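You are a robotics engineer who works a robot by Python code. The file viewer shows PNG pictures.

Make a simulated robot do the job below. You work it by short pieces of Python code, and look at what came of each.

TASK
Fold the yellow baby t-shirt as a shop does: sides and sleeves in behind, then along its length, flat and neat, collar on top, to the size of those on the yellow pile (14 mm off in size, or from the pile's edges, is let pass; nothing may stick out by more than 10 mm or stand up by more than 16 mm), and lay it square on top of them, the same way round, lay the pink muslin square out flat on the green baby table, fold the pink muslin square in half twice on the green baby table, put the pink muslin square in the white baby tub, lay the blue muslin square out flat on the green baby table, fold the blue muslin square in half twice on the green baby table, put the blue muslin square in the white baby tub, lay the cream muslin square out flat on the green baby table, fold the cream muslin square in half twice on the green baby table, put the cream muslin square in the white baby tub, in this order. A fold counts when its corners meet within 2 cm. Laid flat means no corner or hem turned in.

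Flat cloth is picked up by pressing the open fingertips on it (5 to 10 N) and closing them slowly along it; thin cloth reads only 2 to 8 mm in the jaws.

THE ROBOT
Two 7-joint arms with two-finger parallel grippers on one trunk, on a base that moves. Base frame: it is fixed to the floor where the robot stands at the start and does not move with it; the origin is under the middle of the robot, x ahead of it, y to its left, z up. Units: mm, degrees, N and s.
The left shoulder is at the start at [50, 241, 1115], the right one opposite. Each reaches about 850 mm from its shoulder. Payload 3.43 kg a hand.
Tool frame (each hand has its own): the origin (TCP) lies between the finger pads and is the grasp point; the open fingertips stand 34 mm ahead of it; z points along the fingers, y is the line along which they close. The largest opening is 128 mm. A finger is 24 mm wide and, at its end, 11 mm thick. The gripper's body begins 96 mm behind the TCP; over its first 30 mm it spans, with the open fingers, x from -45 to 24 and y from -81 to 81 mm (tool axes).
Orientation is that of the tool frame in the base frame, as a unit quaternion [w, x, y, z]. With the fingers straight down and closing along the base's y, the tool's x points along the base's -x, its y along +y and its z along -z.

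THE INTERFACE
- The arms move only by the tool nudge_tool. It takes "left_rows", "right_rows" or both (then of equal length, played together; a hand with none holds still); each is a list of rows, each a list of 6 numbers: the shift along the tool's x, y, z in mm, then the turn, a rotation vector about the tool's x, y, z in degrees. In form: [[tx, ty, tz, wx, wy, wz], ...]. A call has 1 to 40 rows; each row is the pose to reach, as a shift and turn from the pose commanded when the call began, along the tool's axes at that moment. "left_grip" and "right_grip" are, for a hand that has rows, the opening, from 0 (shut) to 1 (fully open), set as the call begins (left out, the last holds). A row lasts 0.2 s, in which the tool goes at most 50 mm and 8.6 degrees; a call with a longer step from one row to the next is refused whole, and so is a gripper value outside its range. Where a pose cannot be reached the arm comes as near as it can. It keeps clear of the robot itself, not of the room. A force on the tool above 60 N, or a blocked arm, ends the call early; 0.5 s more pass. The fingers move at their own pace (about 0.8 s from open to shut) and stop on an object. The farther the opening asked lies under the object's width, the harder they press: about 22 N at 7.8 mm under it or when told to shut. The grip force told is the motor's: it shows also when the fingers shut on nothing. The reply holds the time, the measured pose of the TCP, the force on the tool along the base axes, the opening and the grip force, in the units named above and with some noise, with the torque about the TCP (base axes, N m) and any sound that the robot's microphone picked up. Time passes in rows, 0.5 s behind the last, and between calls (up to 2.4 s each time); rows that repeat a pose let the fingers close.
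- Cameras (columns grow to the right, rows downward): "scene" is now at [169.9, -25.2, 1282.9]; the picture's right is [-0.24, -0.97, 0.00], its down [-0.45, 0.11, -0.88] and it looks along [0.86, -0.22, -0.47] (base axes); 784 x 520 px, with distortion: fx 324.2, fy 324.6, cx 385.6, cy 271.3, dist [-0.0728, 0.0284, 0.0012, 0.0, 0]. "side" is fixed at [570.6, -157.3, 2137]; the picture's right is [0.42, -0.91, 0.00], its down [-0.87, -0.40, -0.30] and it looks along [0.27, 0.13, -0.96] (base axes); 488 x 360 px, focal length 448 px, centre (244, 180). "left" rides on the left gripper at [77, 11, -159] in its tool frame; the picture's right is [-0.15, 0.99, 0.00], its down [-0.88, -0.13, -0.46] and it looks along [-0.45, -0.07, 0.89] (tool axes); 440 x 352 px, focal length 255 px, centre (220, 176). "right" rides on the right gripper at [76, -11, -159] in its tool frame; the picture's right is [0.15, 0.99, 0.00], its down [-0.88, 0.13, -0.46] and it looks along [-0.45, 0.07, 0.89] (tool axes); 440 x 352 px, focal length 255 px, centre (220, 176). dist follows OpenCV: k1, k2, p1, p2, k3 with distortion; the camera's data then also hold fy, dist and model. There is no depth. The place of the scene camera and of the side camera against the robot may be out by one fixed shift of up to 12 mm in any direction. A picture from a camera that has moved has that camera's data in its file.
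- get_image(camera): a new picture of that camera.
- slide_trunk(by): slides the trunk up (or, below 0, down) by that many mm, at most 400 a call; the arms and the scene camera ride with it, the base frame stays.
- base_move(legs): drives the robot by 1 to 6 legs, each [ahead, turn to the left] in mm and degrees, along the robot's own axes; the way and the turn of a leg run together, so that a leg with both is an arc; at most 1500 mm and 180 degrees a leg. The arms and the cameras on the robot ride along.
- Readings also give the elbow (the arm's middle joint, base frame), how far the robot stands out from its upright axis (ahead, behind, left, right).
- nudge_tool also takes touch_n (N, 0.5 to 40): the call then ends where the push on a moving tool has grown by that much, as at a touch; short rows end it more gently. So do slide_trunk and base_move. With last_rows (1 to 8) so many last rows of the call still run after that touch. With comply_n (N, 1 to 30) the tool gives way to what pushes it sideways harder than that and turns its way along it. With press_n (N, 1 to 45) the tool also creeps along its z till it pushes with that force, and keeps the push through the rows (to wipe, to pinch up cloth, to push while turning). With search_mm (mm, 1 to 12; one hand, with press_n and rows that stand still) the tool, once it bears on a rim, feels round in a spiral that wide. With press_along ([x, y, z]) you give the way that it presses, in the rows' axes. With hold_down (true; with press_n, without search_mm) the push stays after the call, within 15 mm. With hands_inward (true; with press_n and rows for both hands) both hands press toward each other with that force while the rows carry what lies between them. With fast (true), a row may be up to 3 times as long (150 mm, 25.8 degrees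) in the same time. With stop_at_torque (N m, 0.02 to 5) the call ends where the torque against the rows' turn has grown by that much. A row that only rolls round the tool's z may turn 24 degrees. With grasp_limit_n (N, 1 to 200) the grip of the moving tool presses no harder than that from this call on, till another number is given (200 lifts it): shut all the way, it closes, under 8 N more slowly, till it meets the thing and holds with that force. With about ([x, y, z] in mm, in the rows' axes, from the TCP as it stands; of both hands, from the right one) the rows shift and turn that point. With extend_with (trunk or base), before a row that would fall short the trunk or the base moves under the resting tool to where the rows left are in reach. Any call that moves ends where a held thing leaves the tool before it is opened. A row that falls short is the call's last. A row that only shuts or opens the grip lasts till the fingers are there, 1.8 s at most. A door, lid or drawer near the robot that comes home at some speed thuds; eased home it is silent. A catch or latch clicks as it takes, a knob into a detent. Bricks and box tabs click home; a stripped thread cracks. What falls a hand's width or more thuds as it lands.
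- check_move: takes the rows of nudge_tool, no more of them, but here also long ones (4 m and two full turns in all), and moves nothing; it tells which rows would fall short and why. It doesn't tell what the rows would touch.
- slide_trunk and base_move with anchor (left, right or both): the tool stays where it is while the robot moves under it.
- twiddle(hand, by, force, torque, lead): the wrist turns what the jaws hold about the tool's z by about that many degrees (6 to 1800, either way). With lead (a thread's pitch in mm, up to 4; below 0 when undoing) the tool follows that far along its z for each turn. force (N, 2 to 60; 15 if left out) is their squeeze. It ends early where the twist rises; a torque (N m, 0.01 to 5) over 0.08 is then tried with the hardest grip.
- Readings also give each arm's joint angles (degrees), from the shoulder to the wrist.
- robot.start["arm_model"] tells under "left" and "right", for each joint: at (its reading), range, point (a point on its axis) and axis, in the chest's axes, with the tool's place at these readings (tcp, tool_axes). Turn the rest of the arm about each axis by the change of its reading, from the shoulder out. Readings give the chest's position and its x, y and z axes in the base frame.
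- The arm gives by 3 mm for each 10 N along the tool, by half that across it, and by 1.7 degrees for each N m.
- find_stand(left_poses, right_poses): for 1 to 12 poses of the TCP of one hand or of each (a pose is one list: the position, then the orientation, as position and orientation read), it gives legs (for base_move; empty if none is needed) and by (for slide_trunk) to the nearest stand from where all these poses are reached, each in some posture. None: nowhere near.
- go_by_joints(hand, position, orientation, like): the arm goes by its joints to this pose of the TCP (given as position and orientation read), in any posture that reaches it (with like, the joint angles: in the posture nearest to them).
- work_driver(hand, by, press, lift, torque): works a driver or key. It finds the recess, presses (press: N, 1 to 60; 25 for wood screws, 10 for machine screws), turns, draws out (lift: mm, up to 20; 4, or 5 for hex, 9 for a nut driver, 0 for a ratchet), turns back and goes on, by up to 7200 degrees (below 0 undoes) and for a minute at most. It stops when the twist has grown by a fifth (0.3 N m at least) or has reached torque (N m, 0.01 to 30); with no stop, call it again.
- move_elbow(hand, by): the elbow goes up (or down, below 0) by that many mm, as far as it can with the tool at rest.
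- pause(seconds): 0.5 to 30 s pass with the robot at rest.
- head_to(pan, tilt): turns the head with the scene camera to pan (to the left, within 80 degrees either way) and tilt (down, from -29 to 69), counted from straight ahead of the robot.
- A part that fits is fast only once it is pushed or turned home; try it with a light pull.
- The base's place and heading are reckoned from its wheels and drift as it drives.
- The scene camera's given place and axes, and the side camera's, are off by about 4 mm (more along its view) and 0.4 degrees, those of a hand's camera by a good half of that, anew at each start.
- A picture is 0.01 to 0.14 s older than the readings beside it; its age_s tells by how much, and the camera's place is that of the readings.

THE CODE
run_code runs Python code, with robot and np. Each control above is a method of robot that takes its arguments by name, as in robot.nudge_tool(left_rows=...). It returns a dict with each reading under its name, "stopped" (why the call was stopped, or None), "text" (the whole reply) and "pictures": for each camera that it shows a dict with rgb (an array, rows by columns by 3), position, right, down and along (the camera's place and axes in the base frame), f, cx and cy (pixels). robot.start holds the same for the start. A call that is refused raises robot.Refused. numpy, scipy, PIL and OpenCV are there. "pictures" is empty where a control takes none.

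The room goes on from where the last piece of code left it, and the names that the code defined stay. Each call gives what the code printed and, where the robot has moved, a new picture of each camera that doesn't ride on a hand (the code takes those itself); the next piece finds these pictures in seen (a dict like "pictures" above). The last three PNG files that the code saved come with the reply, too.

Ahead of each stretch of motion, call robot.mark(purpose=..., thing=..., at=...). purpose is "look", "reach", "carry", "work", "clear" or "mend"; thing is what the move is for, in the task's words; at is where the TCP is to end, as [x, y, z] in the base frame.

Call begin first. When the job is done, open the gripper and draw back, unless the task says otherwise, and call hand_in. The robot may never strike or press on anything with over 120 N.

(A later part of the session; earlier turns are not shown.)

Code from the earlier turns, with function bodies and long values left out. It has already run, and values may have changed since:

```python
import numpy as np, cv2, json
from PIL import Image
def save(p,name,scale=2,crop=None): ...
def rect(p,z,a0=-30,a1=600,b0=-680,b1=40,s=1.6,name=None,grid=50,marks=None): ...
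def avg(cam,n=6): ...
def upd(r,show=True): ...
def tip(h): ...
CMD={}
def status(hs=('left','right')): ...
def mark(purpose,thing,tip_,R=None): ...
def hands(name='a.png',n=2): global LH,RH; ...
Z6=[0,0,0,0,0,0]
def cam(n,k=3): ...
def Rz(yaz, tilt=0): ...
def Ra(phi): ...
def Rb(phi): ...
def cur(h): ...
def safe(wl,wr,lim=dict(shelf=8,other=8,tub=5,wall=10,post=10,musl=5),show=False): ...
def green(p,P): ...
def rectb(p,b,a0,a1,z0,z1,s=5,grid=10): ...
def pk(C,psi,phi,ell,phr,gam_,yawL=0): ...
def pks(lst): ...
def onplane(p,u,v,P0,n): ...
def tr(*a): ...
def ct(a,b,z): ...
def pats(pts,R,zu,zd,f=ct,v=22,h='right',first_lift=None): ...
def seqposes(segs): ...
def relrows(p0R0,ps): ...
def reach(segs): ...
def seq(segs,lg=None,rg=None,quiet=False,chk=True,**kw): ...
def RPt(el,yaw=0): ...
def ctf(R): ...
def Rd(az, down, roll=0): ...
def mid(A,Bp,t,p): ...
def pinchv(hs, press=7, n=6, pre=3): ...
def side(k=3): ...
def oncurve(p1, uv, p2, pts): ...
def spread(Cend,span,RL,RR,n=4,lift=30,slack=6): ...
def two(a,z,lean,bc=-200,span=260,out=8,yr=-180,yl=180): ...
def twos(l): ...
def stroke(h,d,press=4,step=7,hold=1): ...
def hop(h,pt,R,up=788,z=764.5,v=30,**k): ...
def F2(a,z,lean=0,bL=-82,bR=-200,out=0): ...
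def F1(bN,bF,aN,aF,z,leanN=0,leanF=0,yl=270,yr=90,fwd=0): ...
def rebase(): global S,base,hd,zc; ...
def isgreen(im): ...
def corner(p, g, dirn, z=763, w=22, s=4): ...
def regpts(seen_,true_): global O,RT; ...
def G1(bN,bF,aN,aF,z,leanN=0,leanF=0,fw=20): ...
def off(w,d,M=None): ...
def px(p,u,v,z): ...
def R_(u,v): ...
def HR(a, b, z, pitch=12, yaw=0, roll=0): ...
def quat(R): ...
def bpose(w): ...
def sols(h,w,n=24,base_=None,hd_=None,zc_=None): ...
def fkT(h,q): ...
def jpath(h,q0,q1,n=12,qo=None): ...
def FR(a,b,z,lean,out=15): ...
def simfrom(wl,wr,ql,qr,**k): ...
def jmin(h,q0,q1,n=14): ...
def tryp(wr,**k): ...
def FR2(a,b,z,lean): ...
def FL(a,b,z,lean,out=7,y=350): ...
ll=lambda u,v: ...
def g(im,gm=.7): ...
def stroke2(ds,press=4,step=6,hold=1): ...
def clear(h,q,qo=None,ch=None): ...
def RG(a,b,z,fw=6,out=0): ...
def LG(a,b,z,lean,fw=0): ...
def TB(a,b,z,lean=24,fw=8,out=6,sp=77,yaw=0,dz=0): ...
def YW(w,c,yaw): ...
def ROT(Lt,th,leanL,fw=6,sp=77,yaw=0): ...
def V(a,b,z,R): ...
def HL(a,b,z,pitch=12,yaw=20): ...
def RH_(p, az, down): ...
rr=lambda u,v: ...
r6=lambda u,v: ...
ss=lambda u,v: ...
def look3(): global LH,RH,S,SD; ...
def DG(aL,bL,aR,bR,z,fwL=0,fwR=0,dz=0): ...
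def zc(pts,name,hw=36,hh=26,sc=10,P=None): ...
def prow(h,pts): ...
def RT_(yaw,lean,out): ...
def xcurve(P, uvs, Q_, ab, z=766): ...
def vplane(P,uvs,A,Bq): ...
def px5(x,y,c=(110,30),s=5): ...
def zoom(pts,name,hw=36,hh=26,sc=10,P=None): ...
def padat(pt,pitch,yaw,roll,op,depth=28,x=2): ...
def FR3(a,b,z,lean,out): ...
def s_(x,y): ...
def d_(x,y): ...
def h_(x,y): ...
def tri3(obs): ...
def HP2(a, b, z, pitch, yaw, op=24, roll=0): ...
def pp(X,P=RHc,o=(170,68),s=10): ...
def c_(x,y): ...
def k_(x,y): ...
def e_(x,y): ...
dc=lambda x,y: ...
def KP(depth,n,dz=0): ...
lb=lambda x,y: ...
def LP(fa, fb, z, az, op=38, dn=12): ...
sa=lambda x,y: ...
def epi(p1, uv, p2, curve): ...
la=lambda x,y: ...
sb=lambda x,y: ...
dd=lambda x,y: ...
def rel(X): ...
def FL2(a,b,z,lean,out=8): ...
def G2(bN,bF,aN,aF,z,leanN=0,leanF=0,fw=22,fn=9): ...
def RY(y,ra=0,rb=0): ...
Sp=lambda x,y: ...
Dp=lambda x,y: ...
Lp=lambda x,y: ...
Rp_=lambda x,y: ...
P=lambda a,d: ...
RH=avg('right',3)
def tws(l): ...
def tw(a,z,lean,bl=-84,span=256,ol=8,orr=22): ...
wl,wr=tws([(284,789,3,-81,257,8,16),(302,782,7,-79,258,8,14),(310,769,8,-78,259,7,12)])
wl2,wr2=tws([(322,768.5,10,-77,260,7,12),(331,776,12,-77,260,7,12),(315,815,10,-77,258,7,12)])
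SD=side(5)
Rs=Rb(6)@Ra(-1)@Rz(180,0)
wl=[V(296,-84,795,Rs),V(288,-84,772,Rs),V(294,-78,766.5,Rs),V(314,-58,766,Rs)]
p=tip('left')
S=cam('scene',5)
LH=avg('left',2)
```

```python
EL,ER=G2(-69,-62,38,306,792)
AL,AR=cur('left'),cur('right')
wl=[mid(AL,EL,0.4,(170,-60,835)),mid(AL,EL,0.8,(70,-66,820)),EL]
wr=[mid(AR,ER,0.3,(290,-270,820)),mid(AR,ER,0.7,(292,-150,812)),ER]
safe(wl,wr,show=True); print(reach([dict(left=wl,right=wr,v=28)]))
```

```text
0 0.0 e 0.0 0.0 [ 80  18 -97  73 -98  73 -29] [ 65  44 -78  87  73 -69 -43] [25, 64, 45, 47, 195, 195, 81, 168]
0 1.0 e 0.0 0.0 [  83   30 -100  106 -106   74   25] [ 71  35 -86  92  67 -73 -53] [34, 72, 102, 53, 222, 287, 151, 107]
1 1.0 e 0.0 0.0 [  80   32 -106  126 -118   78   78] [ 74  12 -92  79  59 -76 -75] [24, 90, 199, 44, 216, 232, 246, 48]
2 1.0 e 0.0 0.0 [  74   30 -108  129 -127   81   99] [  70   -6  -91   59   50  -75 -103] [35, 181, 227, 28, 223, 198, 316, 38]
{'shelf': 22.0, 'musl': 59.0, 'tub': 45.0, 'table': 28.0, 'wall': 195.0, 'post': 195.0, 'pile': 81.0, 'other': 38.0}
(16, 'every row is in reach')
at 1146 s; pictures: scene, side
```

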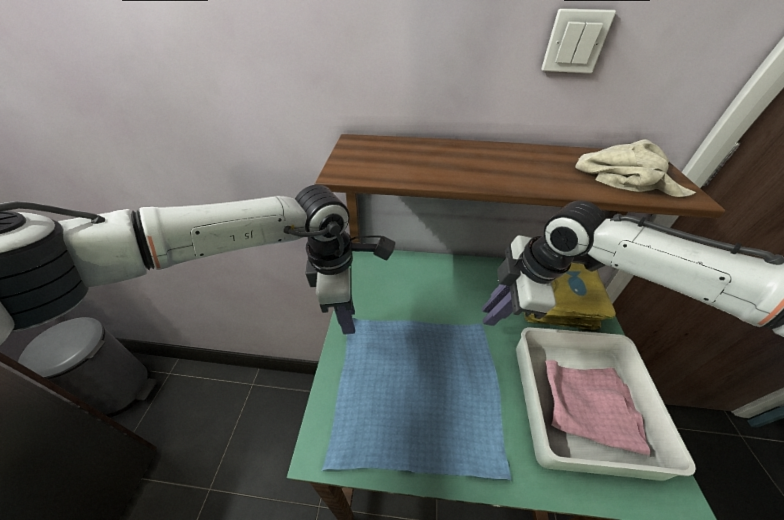

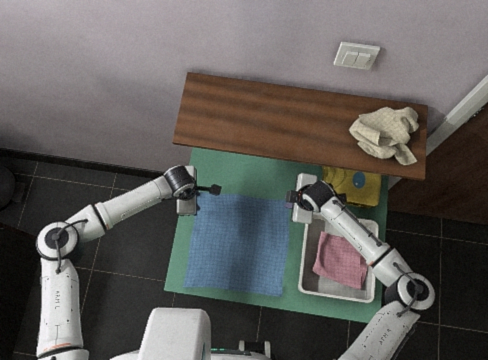

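```python
mark('reach','blue muslin square',(37,-69,764),EL[1])
seq([dict(left=wl,right=wr,v=28)],lg=32,rg=32)
hands('a.png')
im=np.hstack([rect(LH,763,-10,90,-120,-20,7,None,grid=10),rect(RH,763,260,360,-110,-10,7,None,grid=10)]); Image.fromarray(im).save('b.png')
```

```text
t 1149.6 rows 16
left tip [ 37.9 -68.8 791.1] z [0.15, 0.0, -0.99] w 32.0 gf 0.1 F [-0.4 -0.1  1.5] q [66.0, 31.0, -101.0, 129.0, -129.0, 86.0, 95.0] el [   2.  229. 1093.]
right tip [307.6 -62.9 793.4] z [0.38, -0.01, -0.93] w 31.6 gf 0.0 F [ 0.6 -0.5 -1.4] q [75.0, -7.0, -100.0, 58.0, 59.0, -71.0, -99.0] el [ 106. -333. 1124.]
at 1150 s; pictures: scene, side, a.png, b.png
```

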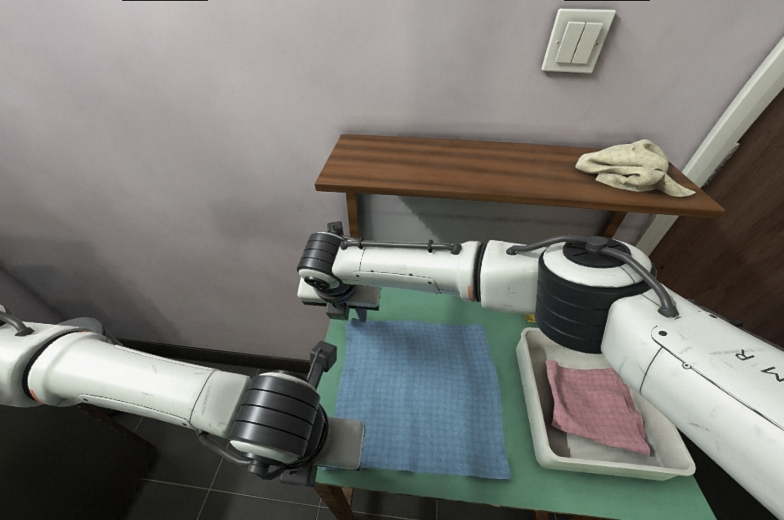

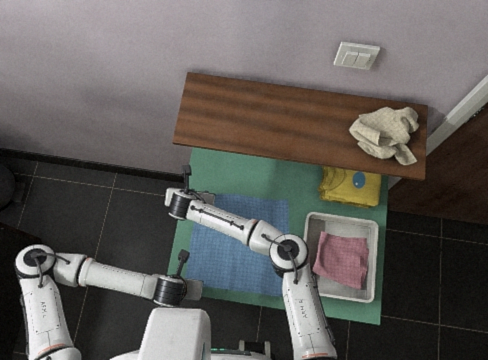

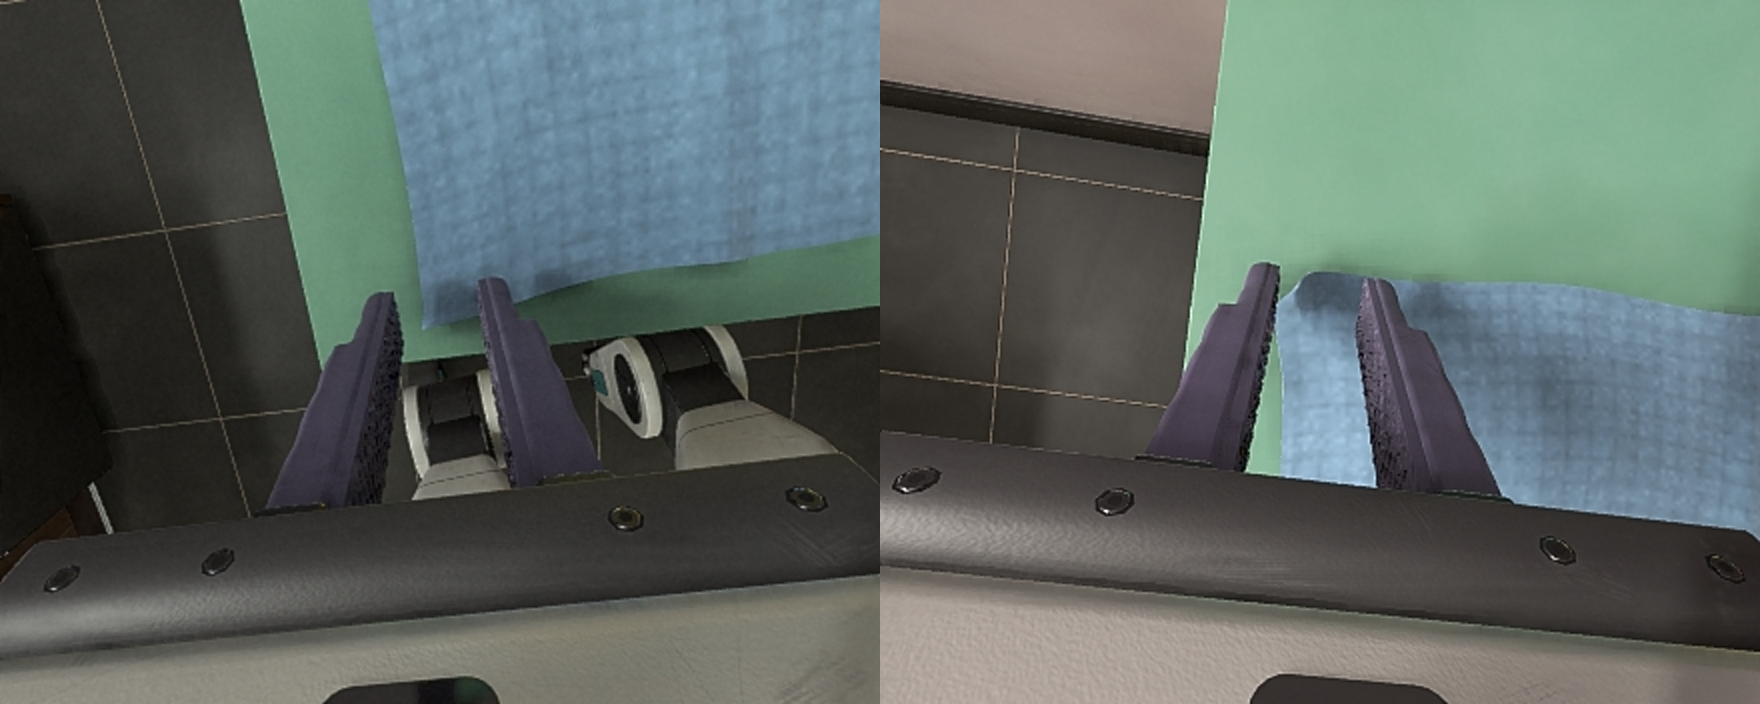

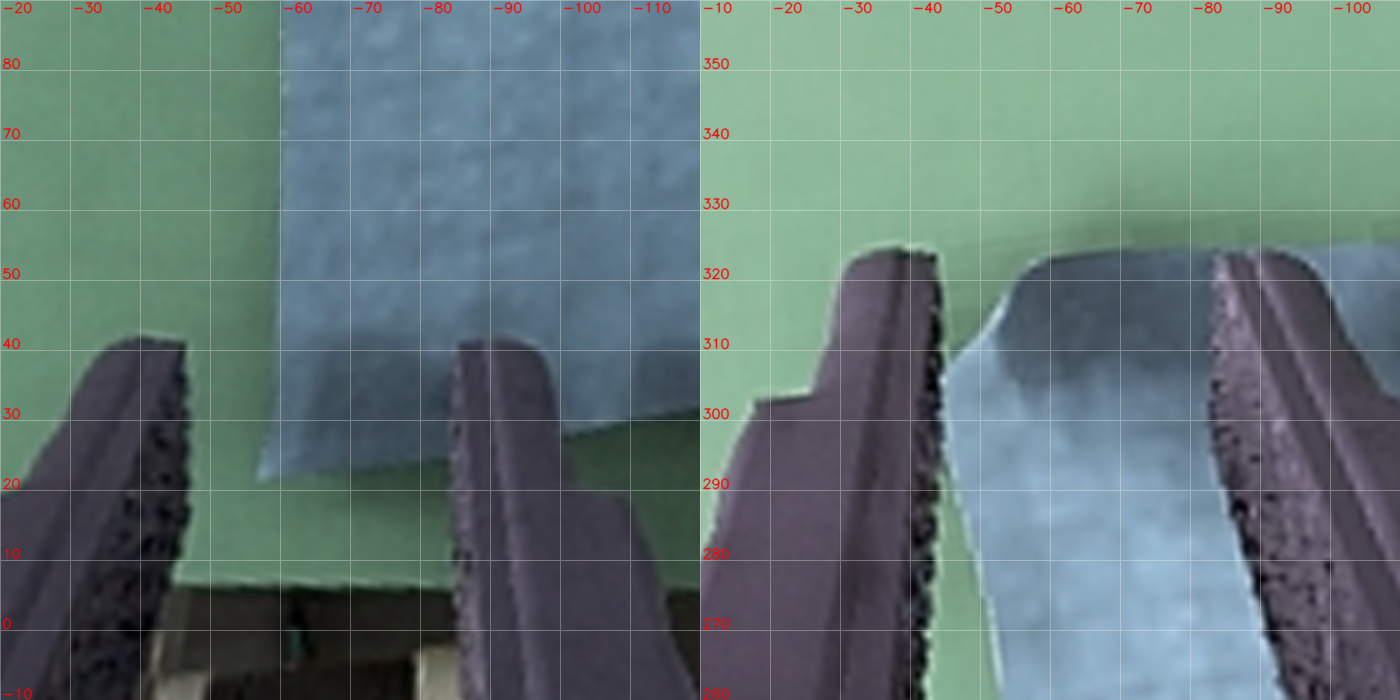

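```python
EL,ER=G2(-68,-54,35,310,764)
safe([EL],[ER])
seq([dict(left=[EL],right=[ER],v=12)],quiet=True)
pinchv(('left','right'),press=8,n=6,pre=4)
hands('a.png')
```

```text
{'shelf': 34.0, 'musl': 181.0, 'tub': 214.0, 'table': 0.0, 'wall': 219.0, 'post': 194.0, 'pile': 315.0, 'other': 37.0}
pressed [([35.3, -68.6, 762.1], 8.2), ([310.5, -53.2, 765.3], 8.6)]
t 1153.7
left tip [ 35.  -70.3 762. ] z [0.16, -0.01, -0.99] w 2.0 gf 21.8 F [-1.1 -2.6  7.9] q [64.0, 31.0, -104.0, 126.0, -134.0, 82.0, 95.0] el [  -2.  228. 1081.]
right tip [312.9 -55.7 765.2] z [0.38, -0.01, -0.93] w 1.8 gf 22.4 F [-1.6 -4.   8.4] q [71.0, -11.0, -101.0, 49.0, 58.0, -67.0, -102.0] el [  93. -313. 1107.]
at 1154 s; pictures: scene, side, a.png
```

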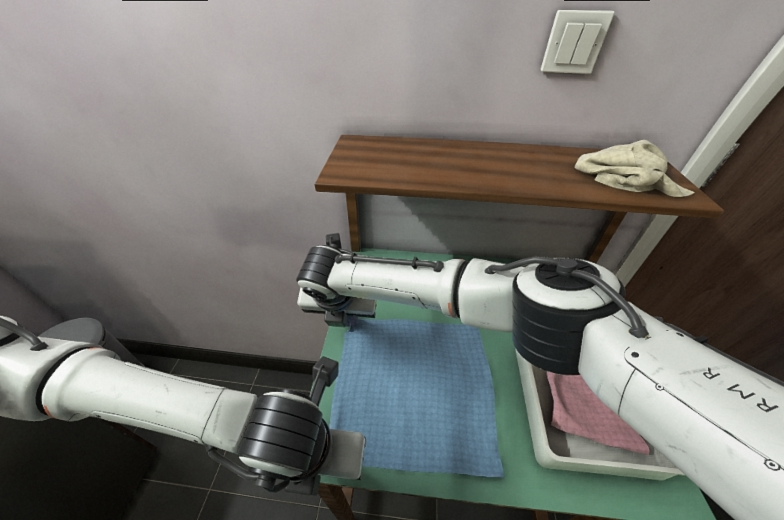

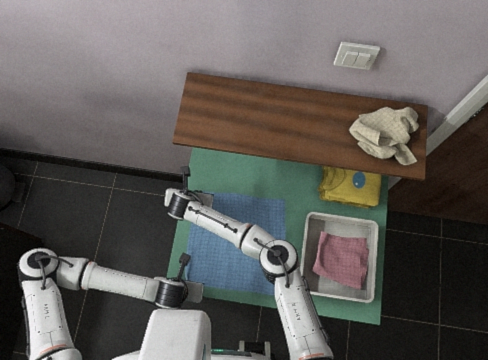

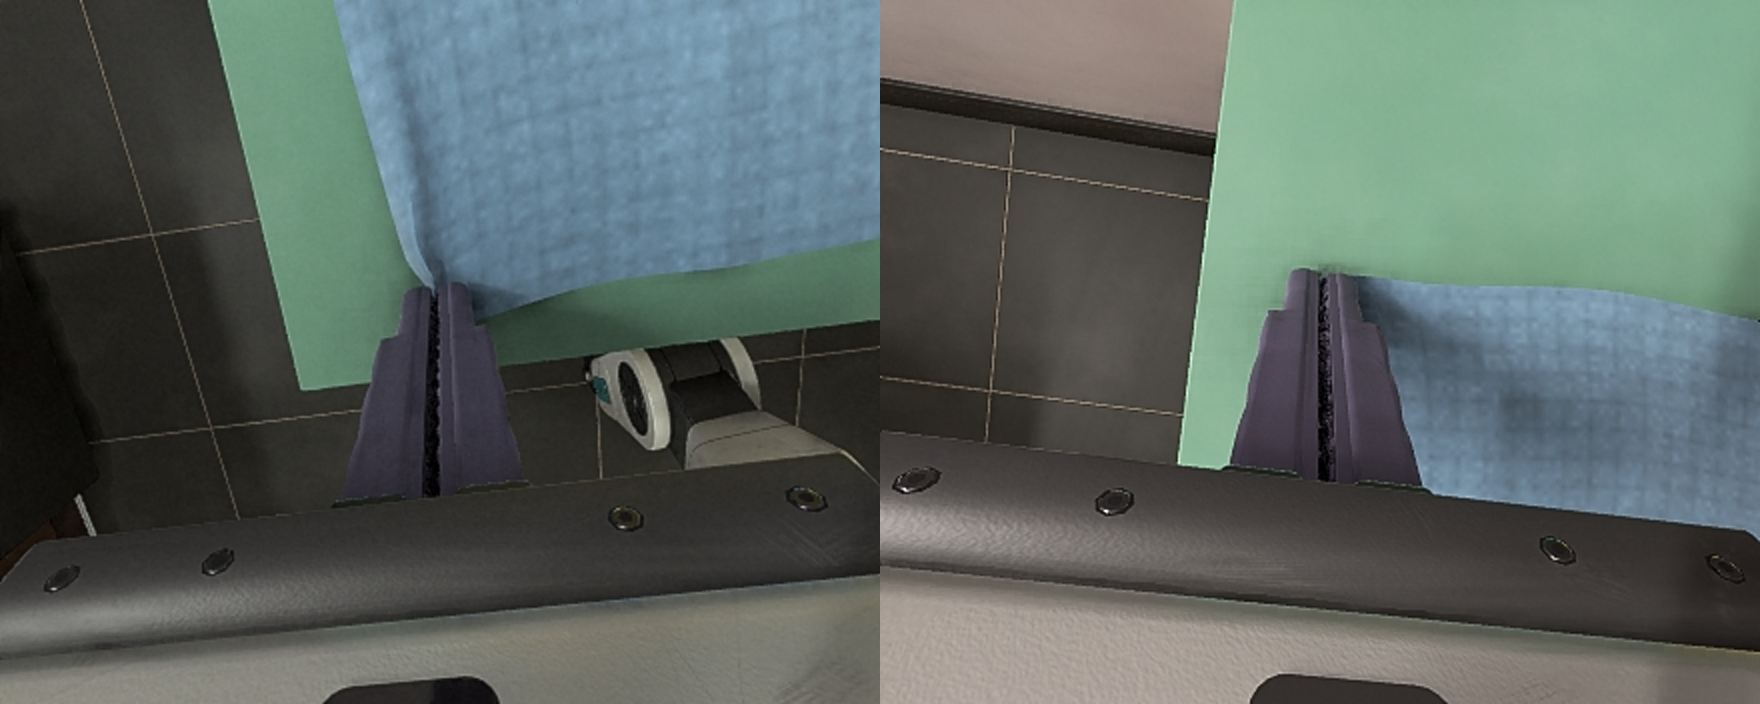

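```python
arc=[(-73,-59,35,311,781,0,0,24,10),(-97,-83,36,310,812,-4,0,30,14),(-140,-126,39,310,840,-8,0,33,16),(-193,-179,42,311,844,-14,0,33,16),(-251,-237,46,314,818,-18,0,30,14),(-287,-273,48,317,790,-18,0,25,10)]
o=[G2(*x) for x in arc]; wl=[a for a,b in o]; wr=[b for a,b in o]
safe(wl,wr,show=True); print(reach([dict(left=wl,right=wr,v=20)]))
mark('work','blue muslin square',wr[-1][0],wr[-1][1])
seq([dict(left=wl,right=wr,v=20)])
hands('a.png'); SD=side(3)
im=np.hstack([rect(LH,763,0,100,-370,-270,7,None,grid=10),rect(RH,763,270,370,-360,-260,7,None,grid=10)]); Image.fromarray(im).save('b.png')
```

```text
0 0.0 e 0.0 0.0 [  67   30 -108  126 -133   80   97] [  65  -11  -89   49   46  -72 -107] [43, 193, 215, 0, 217, 192, 317, 37]
0 1.0 e 0.0 0.0 [  71   29 -109  128 -130   81  100] [  67   -7  -90   57   45  -74 -103] [41, 187, 218, 17, 226, 201, 314, 36]
1 1.0 e 0.0 0.0 [  74   28 -108  133 -132   82  105] [ 70   0 -93  72  41 -78 -94] [49, 170, 222, 46, 235, 210, 306, 35]
2 1.0 e 0.0 0.0 [  79   22 -107  134 -130   80  111] [ 74   9 -96  86  42 -80 -89] [55, 136, 227, 72, 235, 219, 281, 31]
3 1.0 e 0.0 0.0 [  76   17 -104  130 -132   77  110] [ 75  19 -96  95  41 -79 -90] [54, 102, 181, 74, 234, 238, 231, 29]
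4 1.0 e 0.0 0.0 [  69   11 -102  119 -135   74  107] [ 70  28 -93  97  41 -76 -96] [43, 84, 122, 47, 231, 268, 172, 37]
5 1.0 e 0.0 0.0 [  65    5 -101  109 -132   71  103] [  67   32  -90   94   45  -72 -104] [38, 77, 86, 20, 223, 282, 135, 49]
{'shelf': 38.0, 'musl': 77.0, 'tub': 86.0, 'table': 0.0, 'wall': 217.0, 'post': 192.0, 'pile': 135.0, 'other': 29.0}
(16, 'every row is in reach')
t 1157.4 rows 16
left tip [  49.5 -284.9  788.4] z [0.16, -0.3, -0.94] w 1.8 gf 22.4 F [0.1 0.8 3. ] q [59.0, 6.0, -97.0, 108.0, -134.0, 75.0, 98.0] el [  33.   96. 1047.]
right tip [ 317.3 -271.5  789.4] z [0.42, 0.01, -0.91] w 1.8 gf 22.2 F [ 0.4  0.1 -2.5] q [79.0, 31.0, -107.0, 94.0, 52.0, -63.0, -97.0] el [ 104. -534. 1148.]
at 1157 s; pictures: scene, side, a.png, b.png
```

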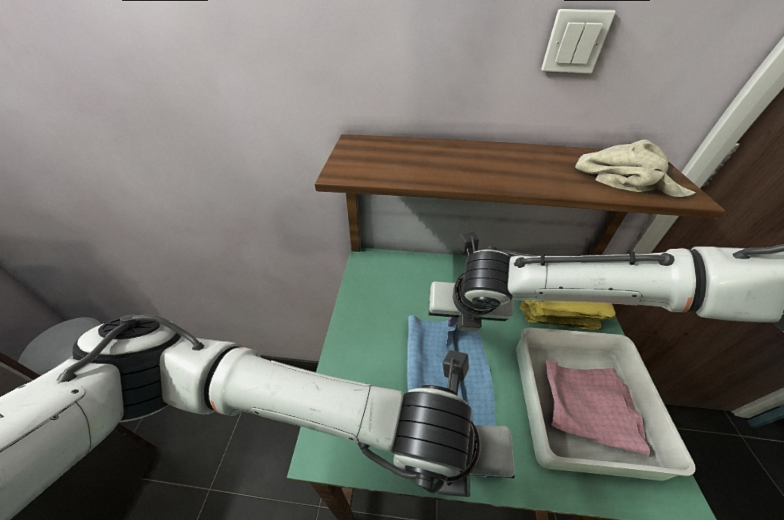

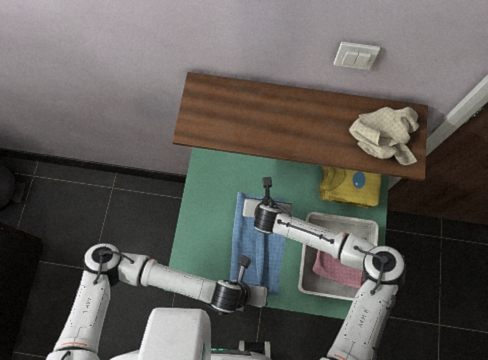

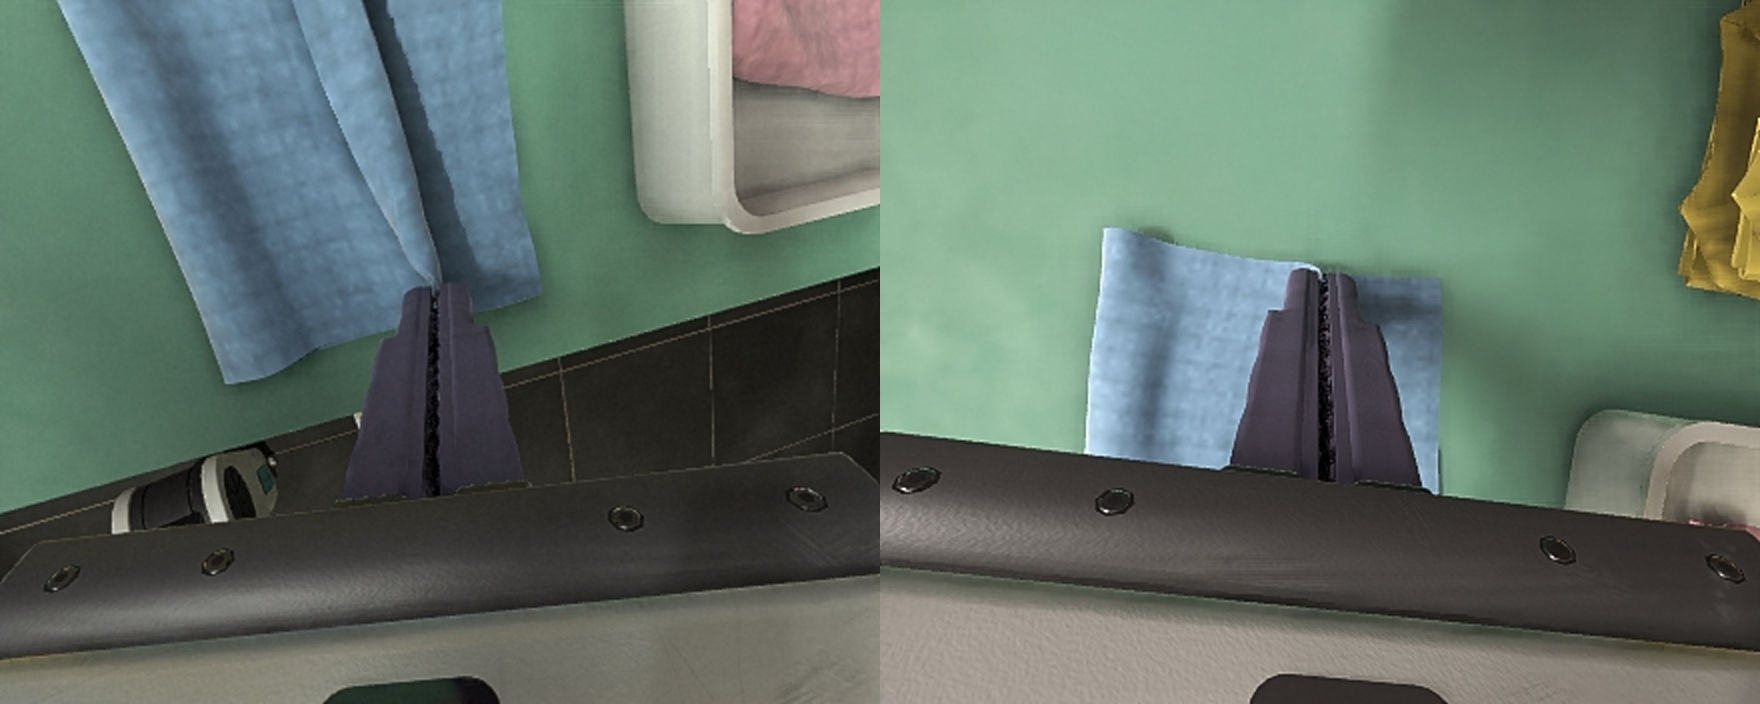

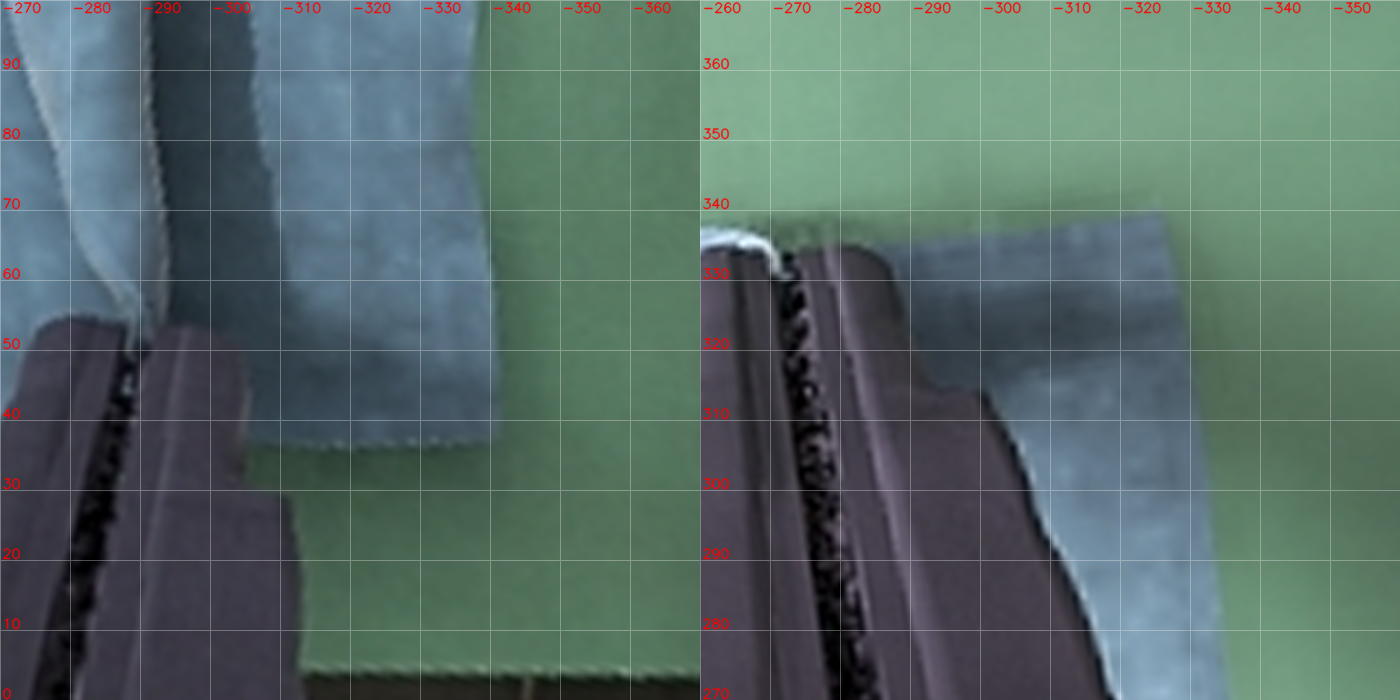

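```python
o=[G2(*x) for x in [(-304,-289,50,322,779,-15,0,23,9),(-313,-297,51,324.5,770.5,-12,0,22,9)]]; wl=[a for a,b in o]; wr=[b for a,b in o]
o=[G2(*x) for x in [(-333,-317,51,324.5,771,-14,0,22,9),(-352,-337,51,324.5,771.5,-17,0,22,9),(-352,-339,52,320,785,-18,0,23,9),(-335,-335,58,300,815,-18,0,24,9)]]; wl2=[a for a,b in o]; wr2=[b for a,b in o]
safe(wl+wl2,wr+wr2,show=True); print(reach([dict(left=wl+wl2,right=wr+wr2,v=10)]))
seq([dict(left=wl,right=wr,v=10)],quiet=True)
mark('clear','blue muslin square',wr2[-1][0],wr2[-1][1])
seq([dict(left=[wl[-1]],right=[wr[-1]],hold=1),dict(left=wl2,right=wr2,v=10)],lg=20,rg=20)
hands('a.png'); SD=side(3)
im=np.hstack([rect(LH,764,0,100,-380,-280,7,None,grid=10),rect(RH,764,270,370,-370,-270,7,None,grid=10)]); Image.fromarray(im).save('b.png')
```

```text
0 0.0 e 0.0 0.0 [  65    5 -102  108 -131   71  103] [  67   32  -90   94   45  -71 -105] [37, 77, 85, 18, 222, 281, 133, 49]
0 1.0 e 0.0 0.0 [  65   -1 -102  102 -129   72  102] [  66   34  -90   92   47  -70 -107] [28, 69, 69, 10, 211, 285, 116, 50]
1 1.0 e 0.0 0.0 [  65   -5 -103   97 -128   74  102] [  66   34  -89   90   48  -69 -110] [29, 69, 59, 3, 205, 287, 104, 48]
2 1.0 e 0.0 0.0 [  63   -7 -102   95 -129   73  101] [  65   37  -89   91   49  -68 -111] [29, 69, 40, 2, 205, 303, 91, 51]
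3 1.0 e 0.0 0.0 [  61   -8 -101   93 -130   71  100] [  65   40  -88   93   49  -67 -113] [28, 69, 21, 2, 205, 319, 71, 56]
4 1.0 e 0.0 0.0 [  63   -7 -100   95 -129   70  101] [  66   42  -88   96   48  -68 -111] [27, 68, 21, 15, 213, 326, 69, 53]
5 1.0 e 0.0 0.0 [  69   -4 -100  101 -124   71  102] [  69   44  -90  104   48  -72 -107] [38, 79, 37, 45, 237, 337, 78, 31]
{'shelf': 27.0, 'musl': 68.0, 'tub': 21.0, 'table': 2.0, 'wall': 205.0, 'post': 281.0, 'pile': 69.0, 'other': 31.0}
(15, 'every row is in reach')
right off by 4.5
t 1162.7 rows 16
left tip [  60.2 -332.8  813.6] z [0.15, -0.3, -0.94] w 20.0 gf 0.1 F [-0.7  0.9  2.8] q [62.0, -4.0, -93.0, 100.0, -129.0, 77.0, 97.0] el [  41.   49. 1059.]
right tip [ 299.4 -334.9  818. ] z [0.4, -0.01, -0.92] w 19.8 gf 0.1 F [ 0.9 -0.9 -1.9] q [84.0, 42.0, -108.0, 104.0, 54.0, -64.0, -100.0] el [  79. -590. 1173.]
at 1163 s; pictures: scene, side, a.png, b.png
```

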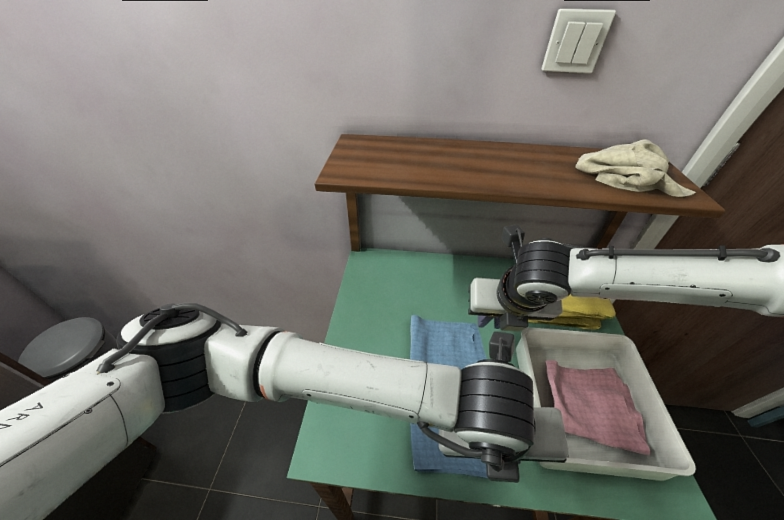

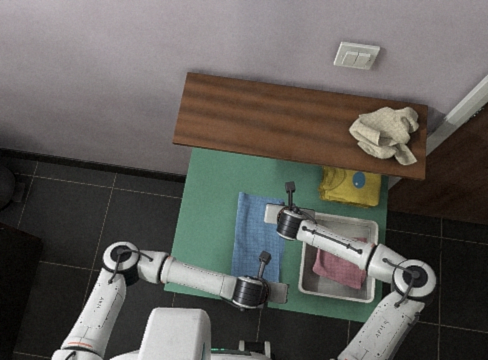

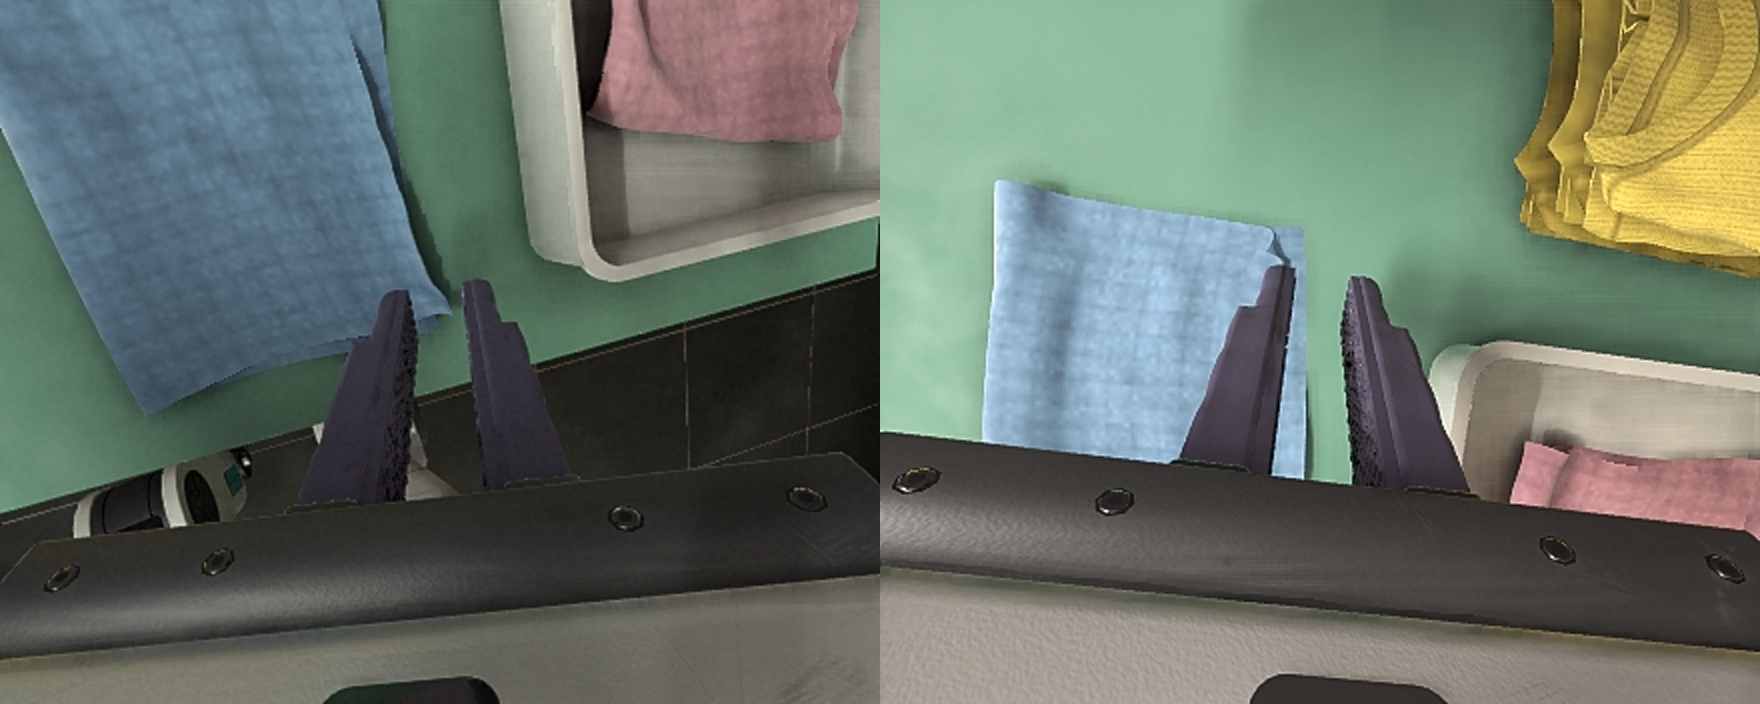

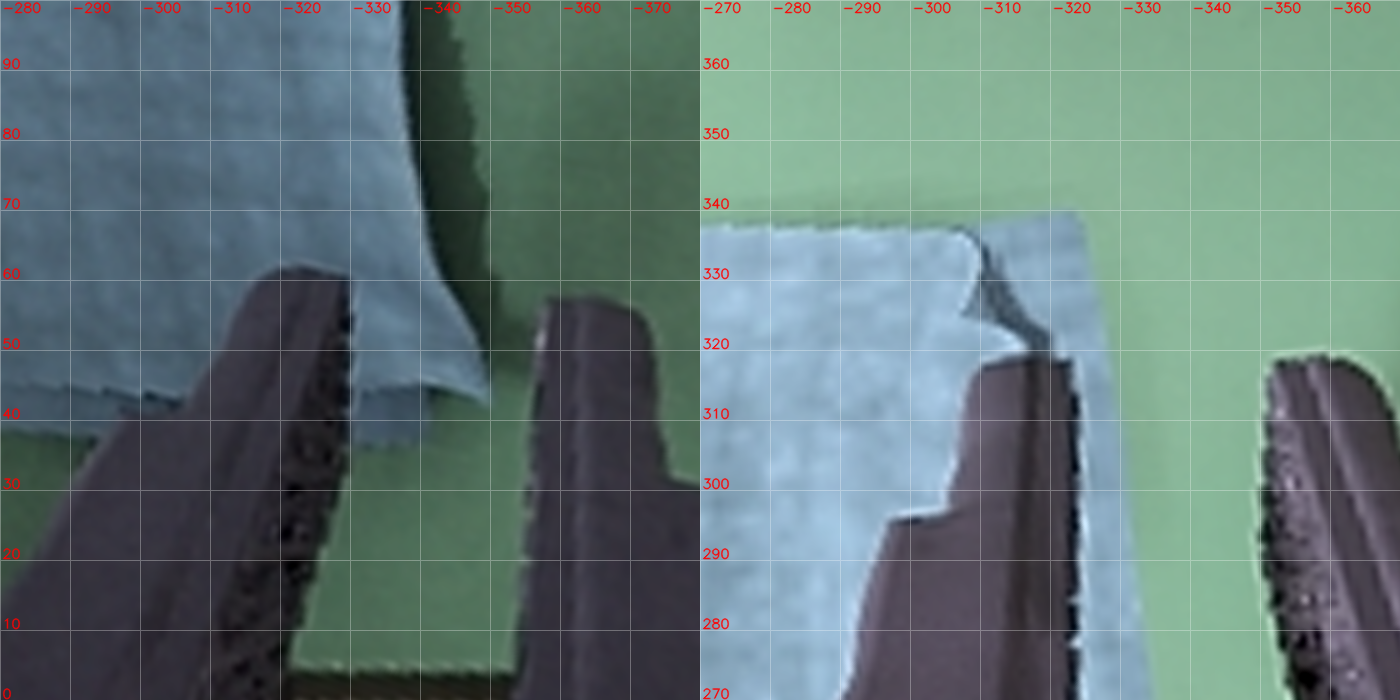

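```python
RH=avg('right',6); S=cam('scene',5)
save(RH,'a.png',16,(175,102,228,148))
zoom([(328,-315)],'b.png',hw=22,hh=16,sc=18)
```

```text
at 1163 s; pictures: a.png, b.png
```

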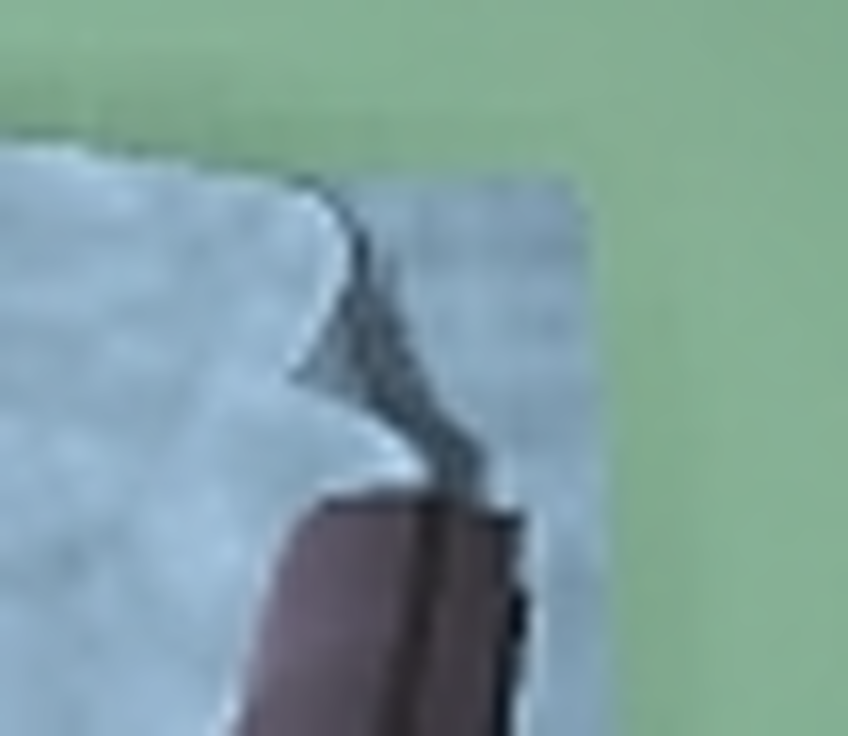

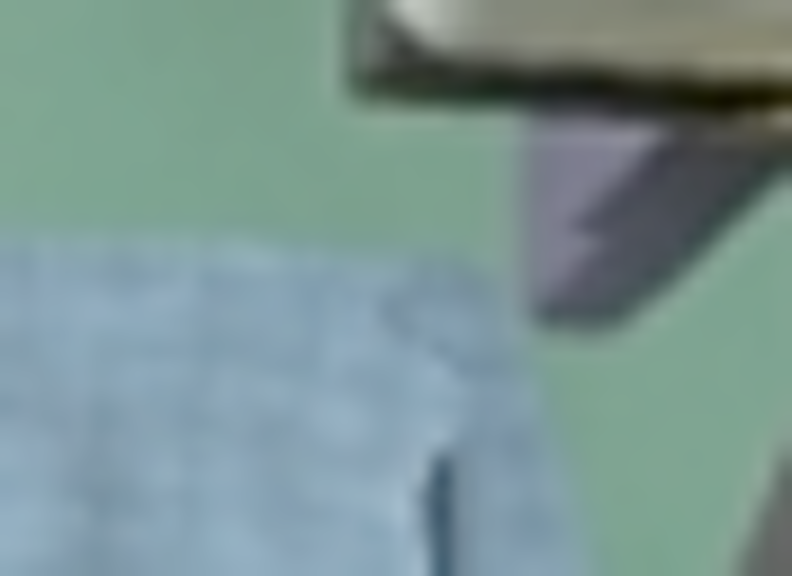

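```python
Rs=Rb(21)@Rz(-90,0)
wr=[V(315,-312,790,Rs),V(323,-305,773,Rs),V(327,-312,771.5,Rs),V(338,-333,770.5,Rs)]
safe(None,wr,show=True)
mark('mend','blue muslin square',wr[-1][0],Rs)
seq([dict(right=wr[:2],v=16,ease=False),dict(right=wr[2:],v=8)],quiet=True)
pr=upd(robot.nudge_tool(right_rows=[Z6]*4,press_n=9)); CMD['right']=None; status(['right'])
stroke('right',(5,-4),press=9,step=3,hold=2)
p=tip('right')
seq([dict(right=[V(p[0]-3,p[1],780,Rs),V(300,-345,815,Rb(22)@Rz(-95,0))],v=18)])
RH=avg('right',4); rect(RH,764,270,370,-370,-270,7,'a.png',grid=10)
```

```text
0 0.0 e 0.0 0.0 [  69   -4 -100  100 -124   71  102] [  70   44  -90  104   49  -72 -107] [37, 78, 37, 44, 236, 335, 78, 28]
0 1.0 e 0.0 0.0 [  69   -4 -100  100 -124   71  102] [  68   38  -90   94   51  -70 -110] [23, 64, 40, 24, 211, 303, 97, 39]
1 1.0 e 0.0 0.0 [  69   -4 -100  100 -124   71  102] [  66   35  -89   90   50  -69 -111] [28, 68, 40, 7, 203, 292, 99, 35]
2 1.0 e 0.0 0.0 [  69   -4 -100  100 -124   71  102] [  66   36  -89   89   50  -68 -112] [28, 66, 40, 5, 199, 295, 92, 40]
3 1.0 e 0.0 0.0 [  69   -4 -100  100 -124   71  102] [  66   38  -88   88   51  -66 -116] [27, 60, 40, 4, 188, 307, 75, 57]
{'shelf': 23.0, 'musl': 60.0, 'tub': 37.0, 'table': 4.0, 'wall': 188.0, 'post': 292.0, 'pile': 75.0, 'other': 28.0}
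right tip [ 341.2 -332.5  765.3] z [0.36, -0.0, -0.93] w 19.2 gf 0.0 F [-3.8 -1.6  8.3] q [78.0, 35.0, -107.0, 86.0, 59.0, -57.0, -109.0] el [  93. -557. 1145.]
t 1167.7
right tip [ 346.4 -333.7  765.1] z [0.36, 0.0, -0.93] w 20.0 gf 0.9 F [-4.4  0.5  8.6] q [78.0, 35.0, -107.0, 85.0, 60.0, -56.0, -110.0] el [  93. -557. 1144.]
right off by 4.1
t 1169.4 rows 7
right tip [ 301.  -347.3  811.5] z [0.37, -0.01, -0.93] w 19.8 gf 0.0 F [ 0.2  0.3 -1.4] q [82.0, 44.0, -106.0, 102.0, 56.0, -64.0, -99.0] el [  74. -596. 1166.]
at 1169 s; pictures: scene, side, a.png
```

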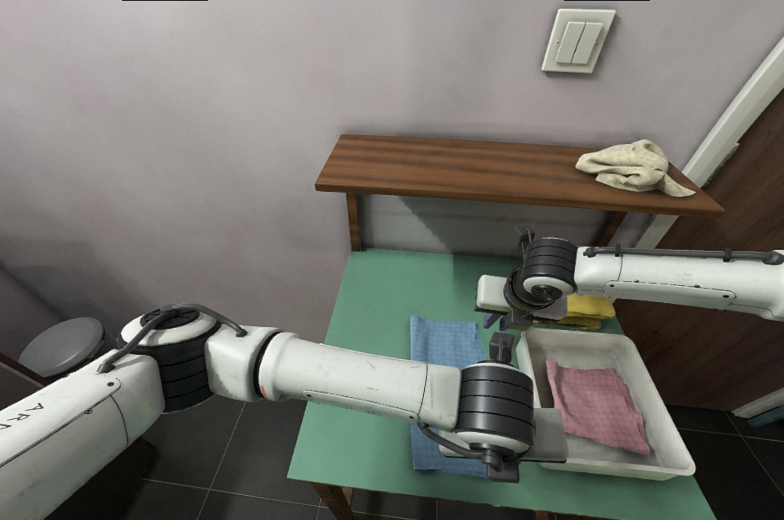

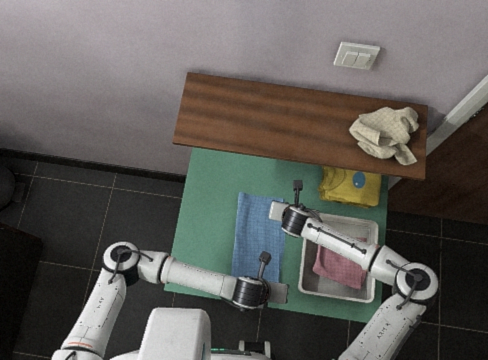

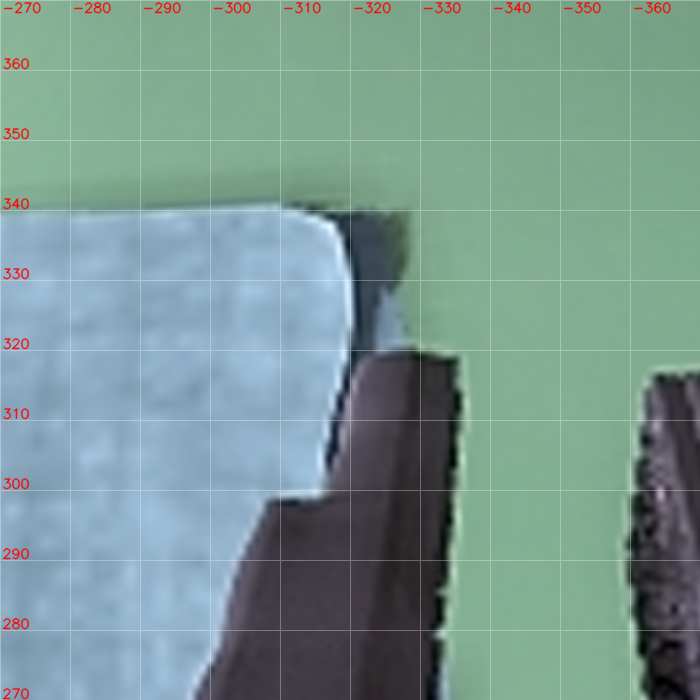

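```python
EL=FL(48,-212,797,2,8,354); ER=FR3(49,-328,795,2,2)
AL,AR=cur('left'),cur('right')
wl=[mid(AL,EL,0.35,(50,-240,825)),mid(AL,EL,0.75,(46,-195,818)),EL]
wr=[mid(AR,ER,0.3,(270,-350,835)),mid(AR,ER,0.8,(160,-345,835)),ER]
safe(wl,wr,show=True); print(reach([dict(left=wl,right=wr,v=28)]))
mark('reach','blue muslin square',(49,-328,764),ER[1])
seq([dict(left=wl,right=wr,v=28)],lg=40,rg=40)
hands('a.png'); S=cam('scene',2)
im=np.hstack([rect(LH,764,0,100,-260,-160,7,None,grid=10),rect(RH,764,0,100,-370,-270,7,None,grid=10)]); Image.fromarray(im).save('b.png')
```

```text
0 0.0 e 0.0 0.0 [  69   -4 -100  100 -124   71  102] [  71   45  -92  102   52  -70 -104] [34, 72, 26, 43, 225, 343, 66, 43]
0 1.0 e 0.0 0.0 [  70    9  -98  115 -123   77  132] [ 75  45 -92 105  61 -78 -79] [32, 73, 21, 58, 237, 349, 87, 116]
1 1.0 e 0.0 0.0 [  62   15  -90  117 -123   87  157] [ 77  50 -95 120  70 -81 -29] [138, 177, 30, 52, 336, 412, 174, 82]
2 1.0 e 0.0 0.0 [  52   10  -83  110 -128   93  171] [ 62  52 -95 134  57 -81   1] [249, 289, 52, 32, 442, 437, 256, 44]
{'shelf': 29.0, 'musl': 70.0, 'tub': 20.0, 'table': 32.0, 'wall': 225.0, 'post': 343.0, 'pile': 66.0, 'other': 43.0}
(17, 'every row is in reach')
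t 1173.3 rows 17
left tip [  47.6 -212.5  796.5] z [0.04, -0.14, -0.99] w 40.0 gf 0.1 F [-1.9  0.4  2.8] q [46.0, 10.0, -78.0, 110.0, -132.0, 97.0, 168.0] el [-10. 114. 996.]
right tip [  48.3 -328.3  794.4] z [0.04, 0.04, -1.0] w 39.8 gf 0.2 F [ 0.3 -0.1 -0.7] q [67.0, 52.0, -100.0, 134.0, 58.0, -79.0, 2.0] el [  31. -633. 1122.]
at 1173 s; pictures: scene, side, a.png, b.png
```

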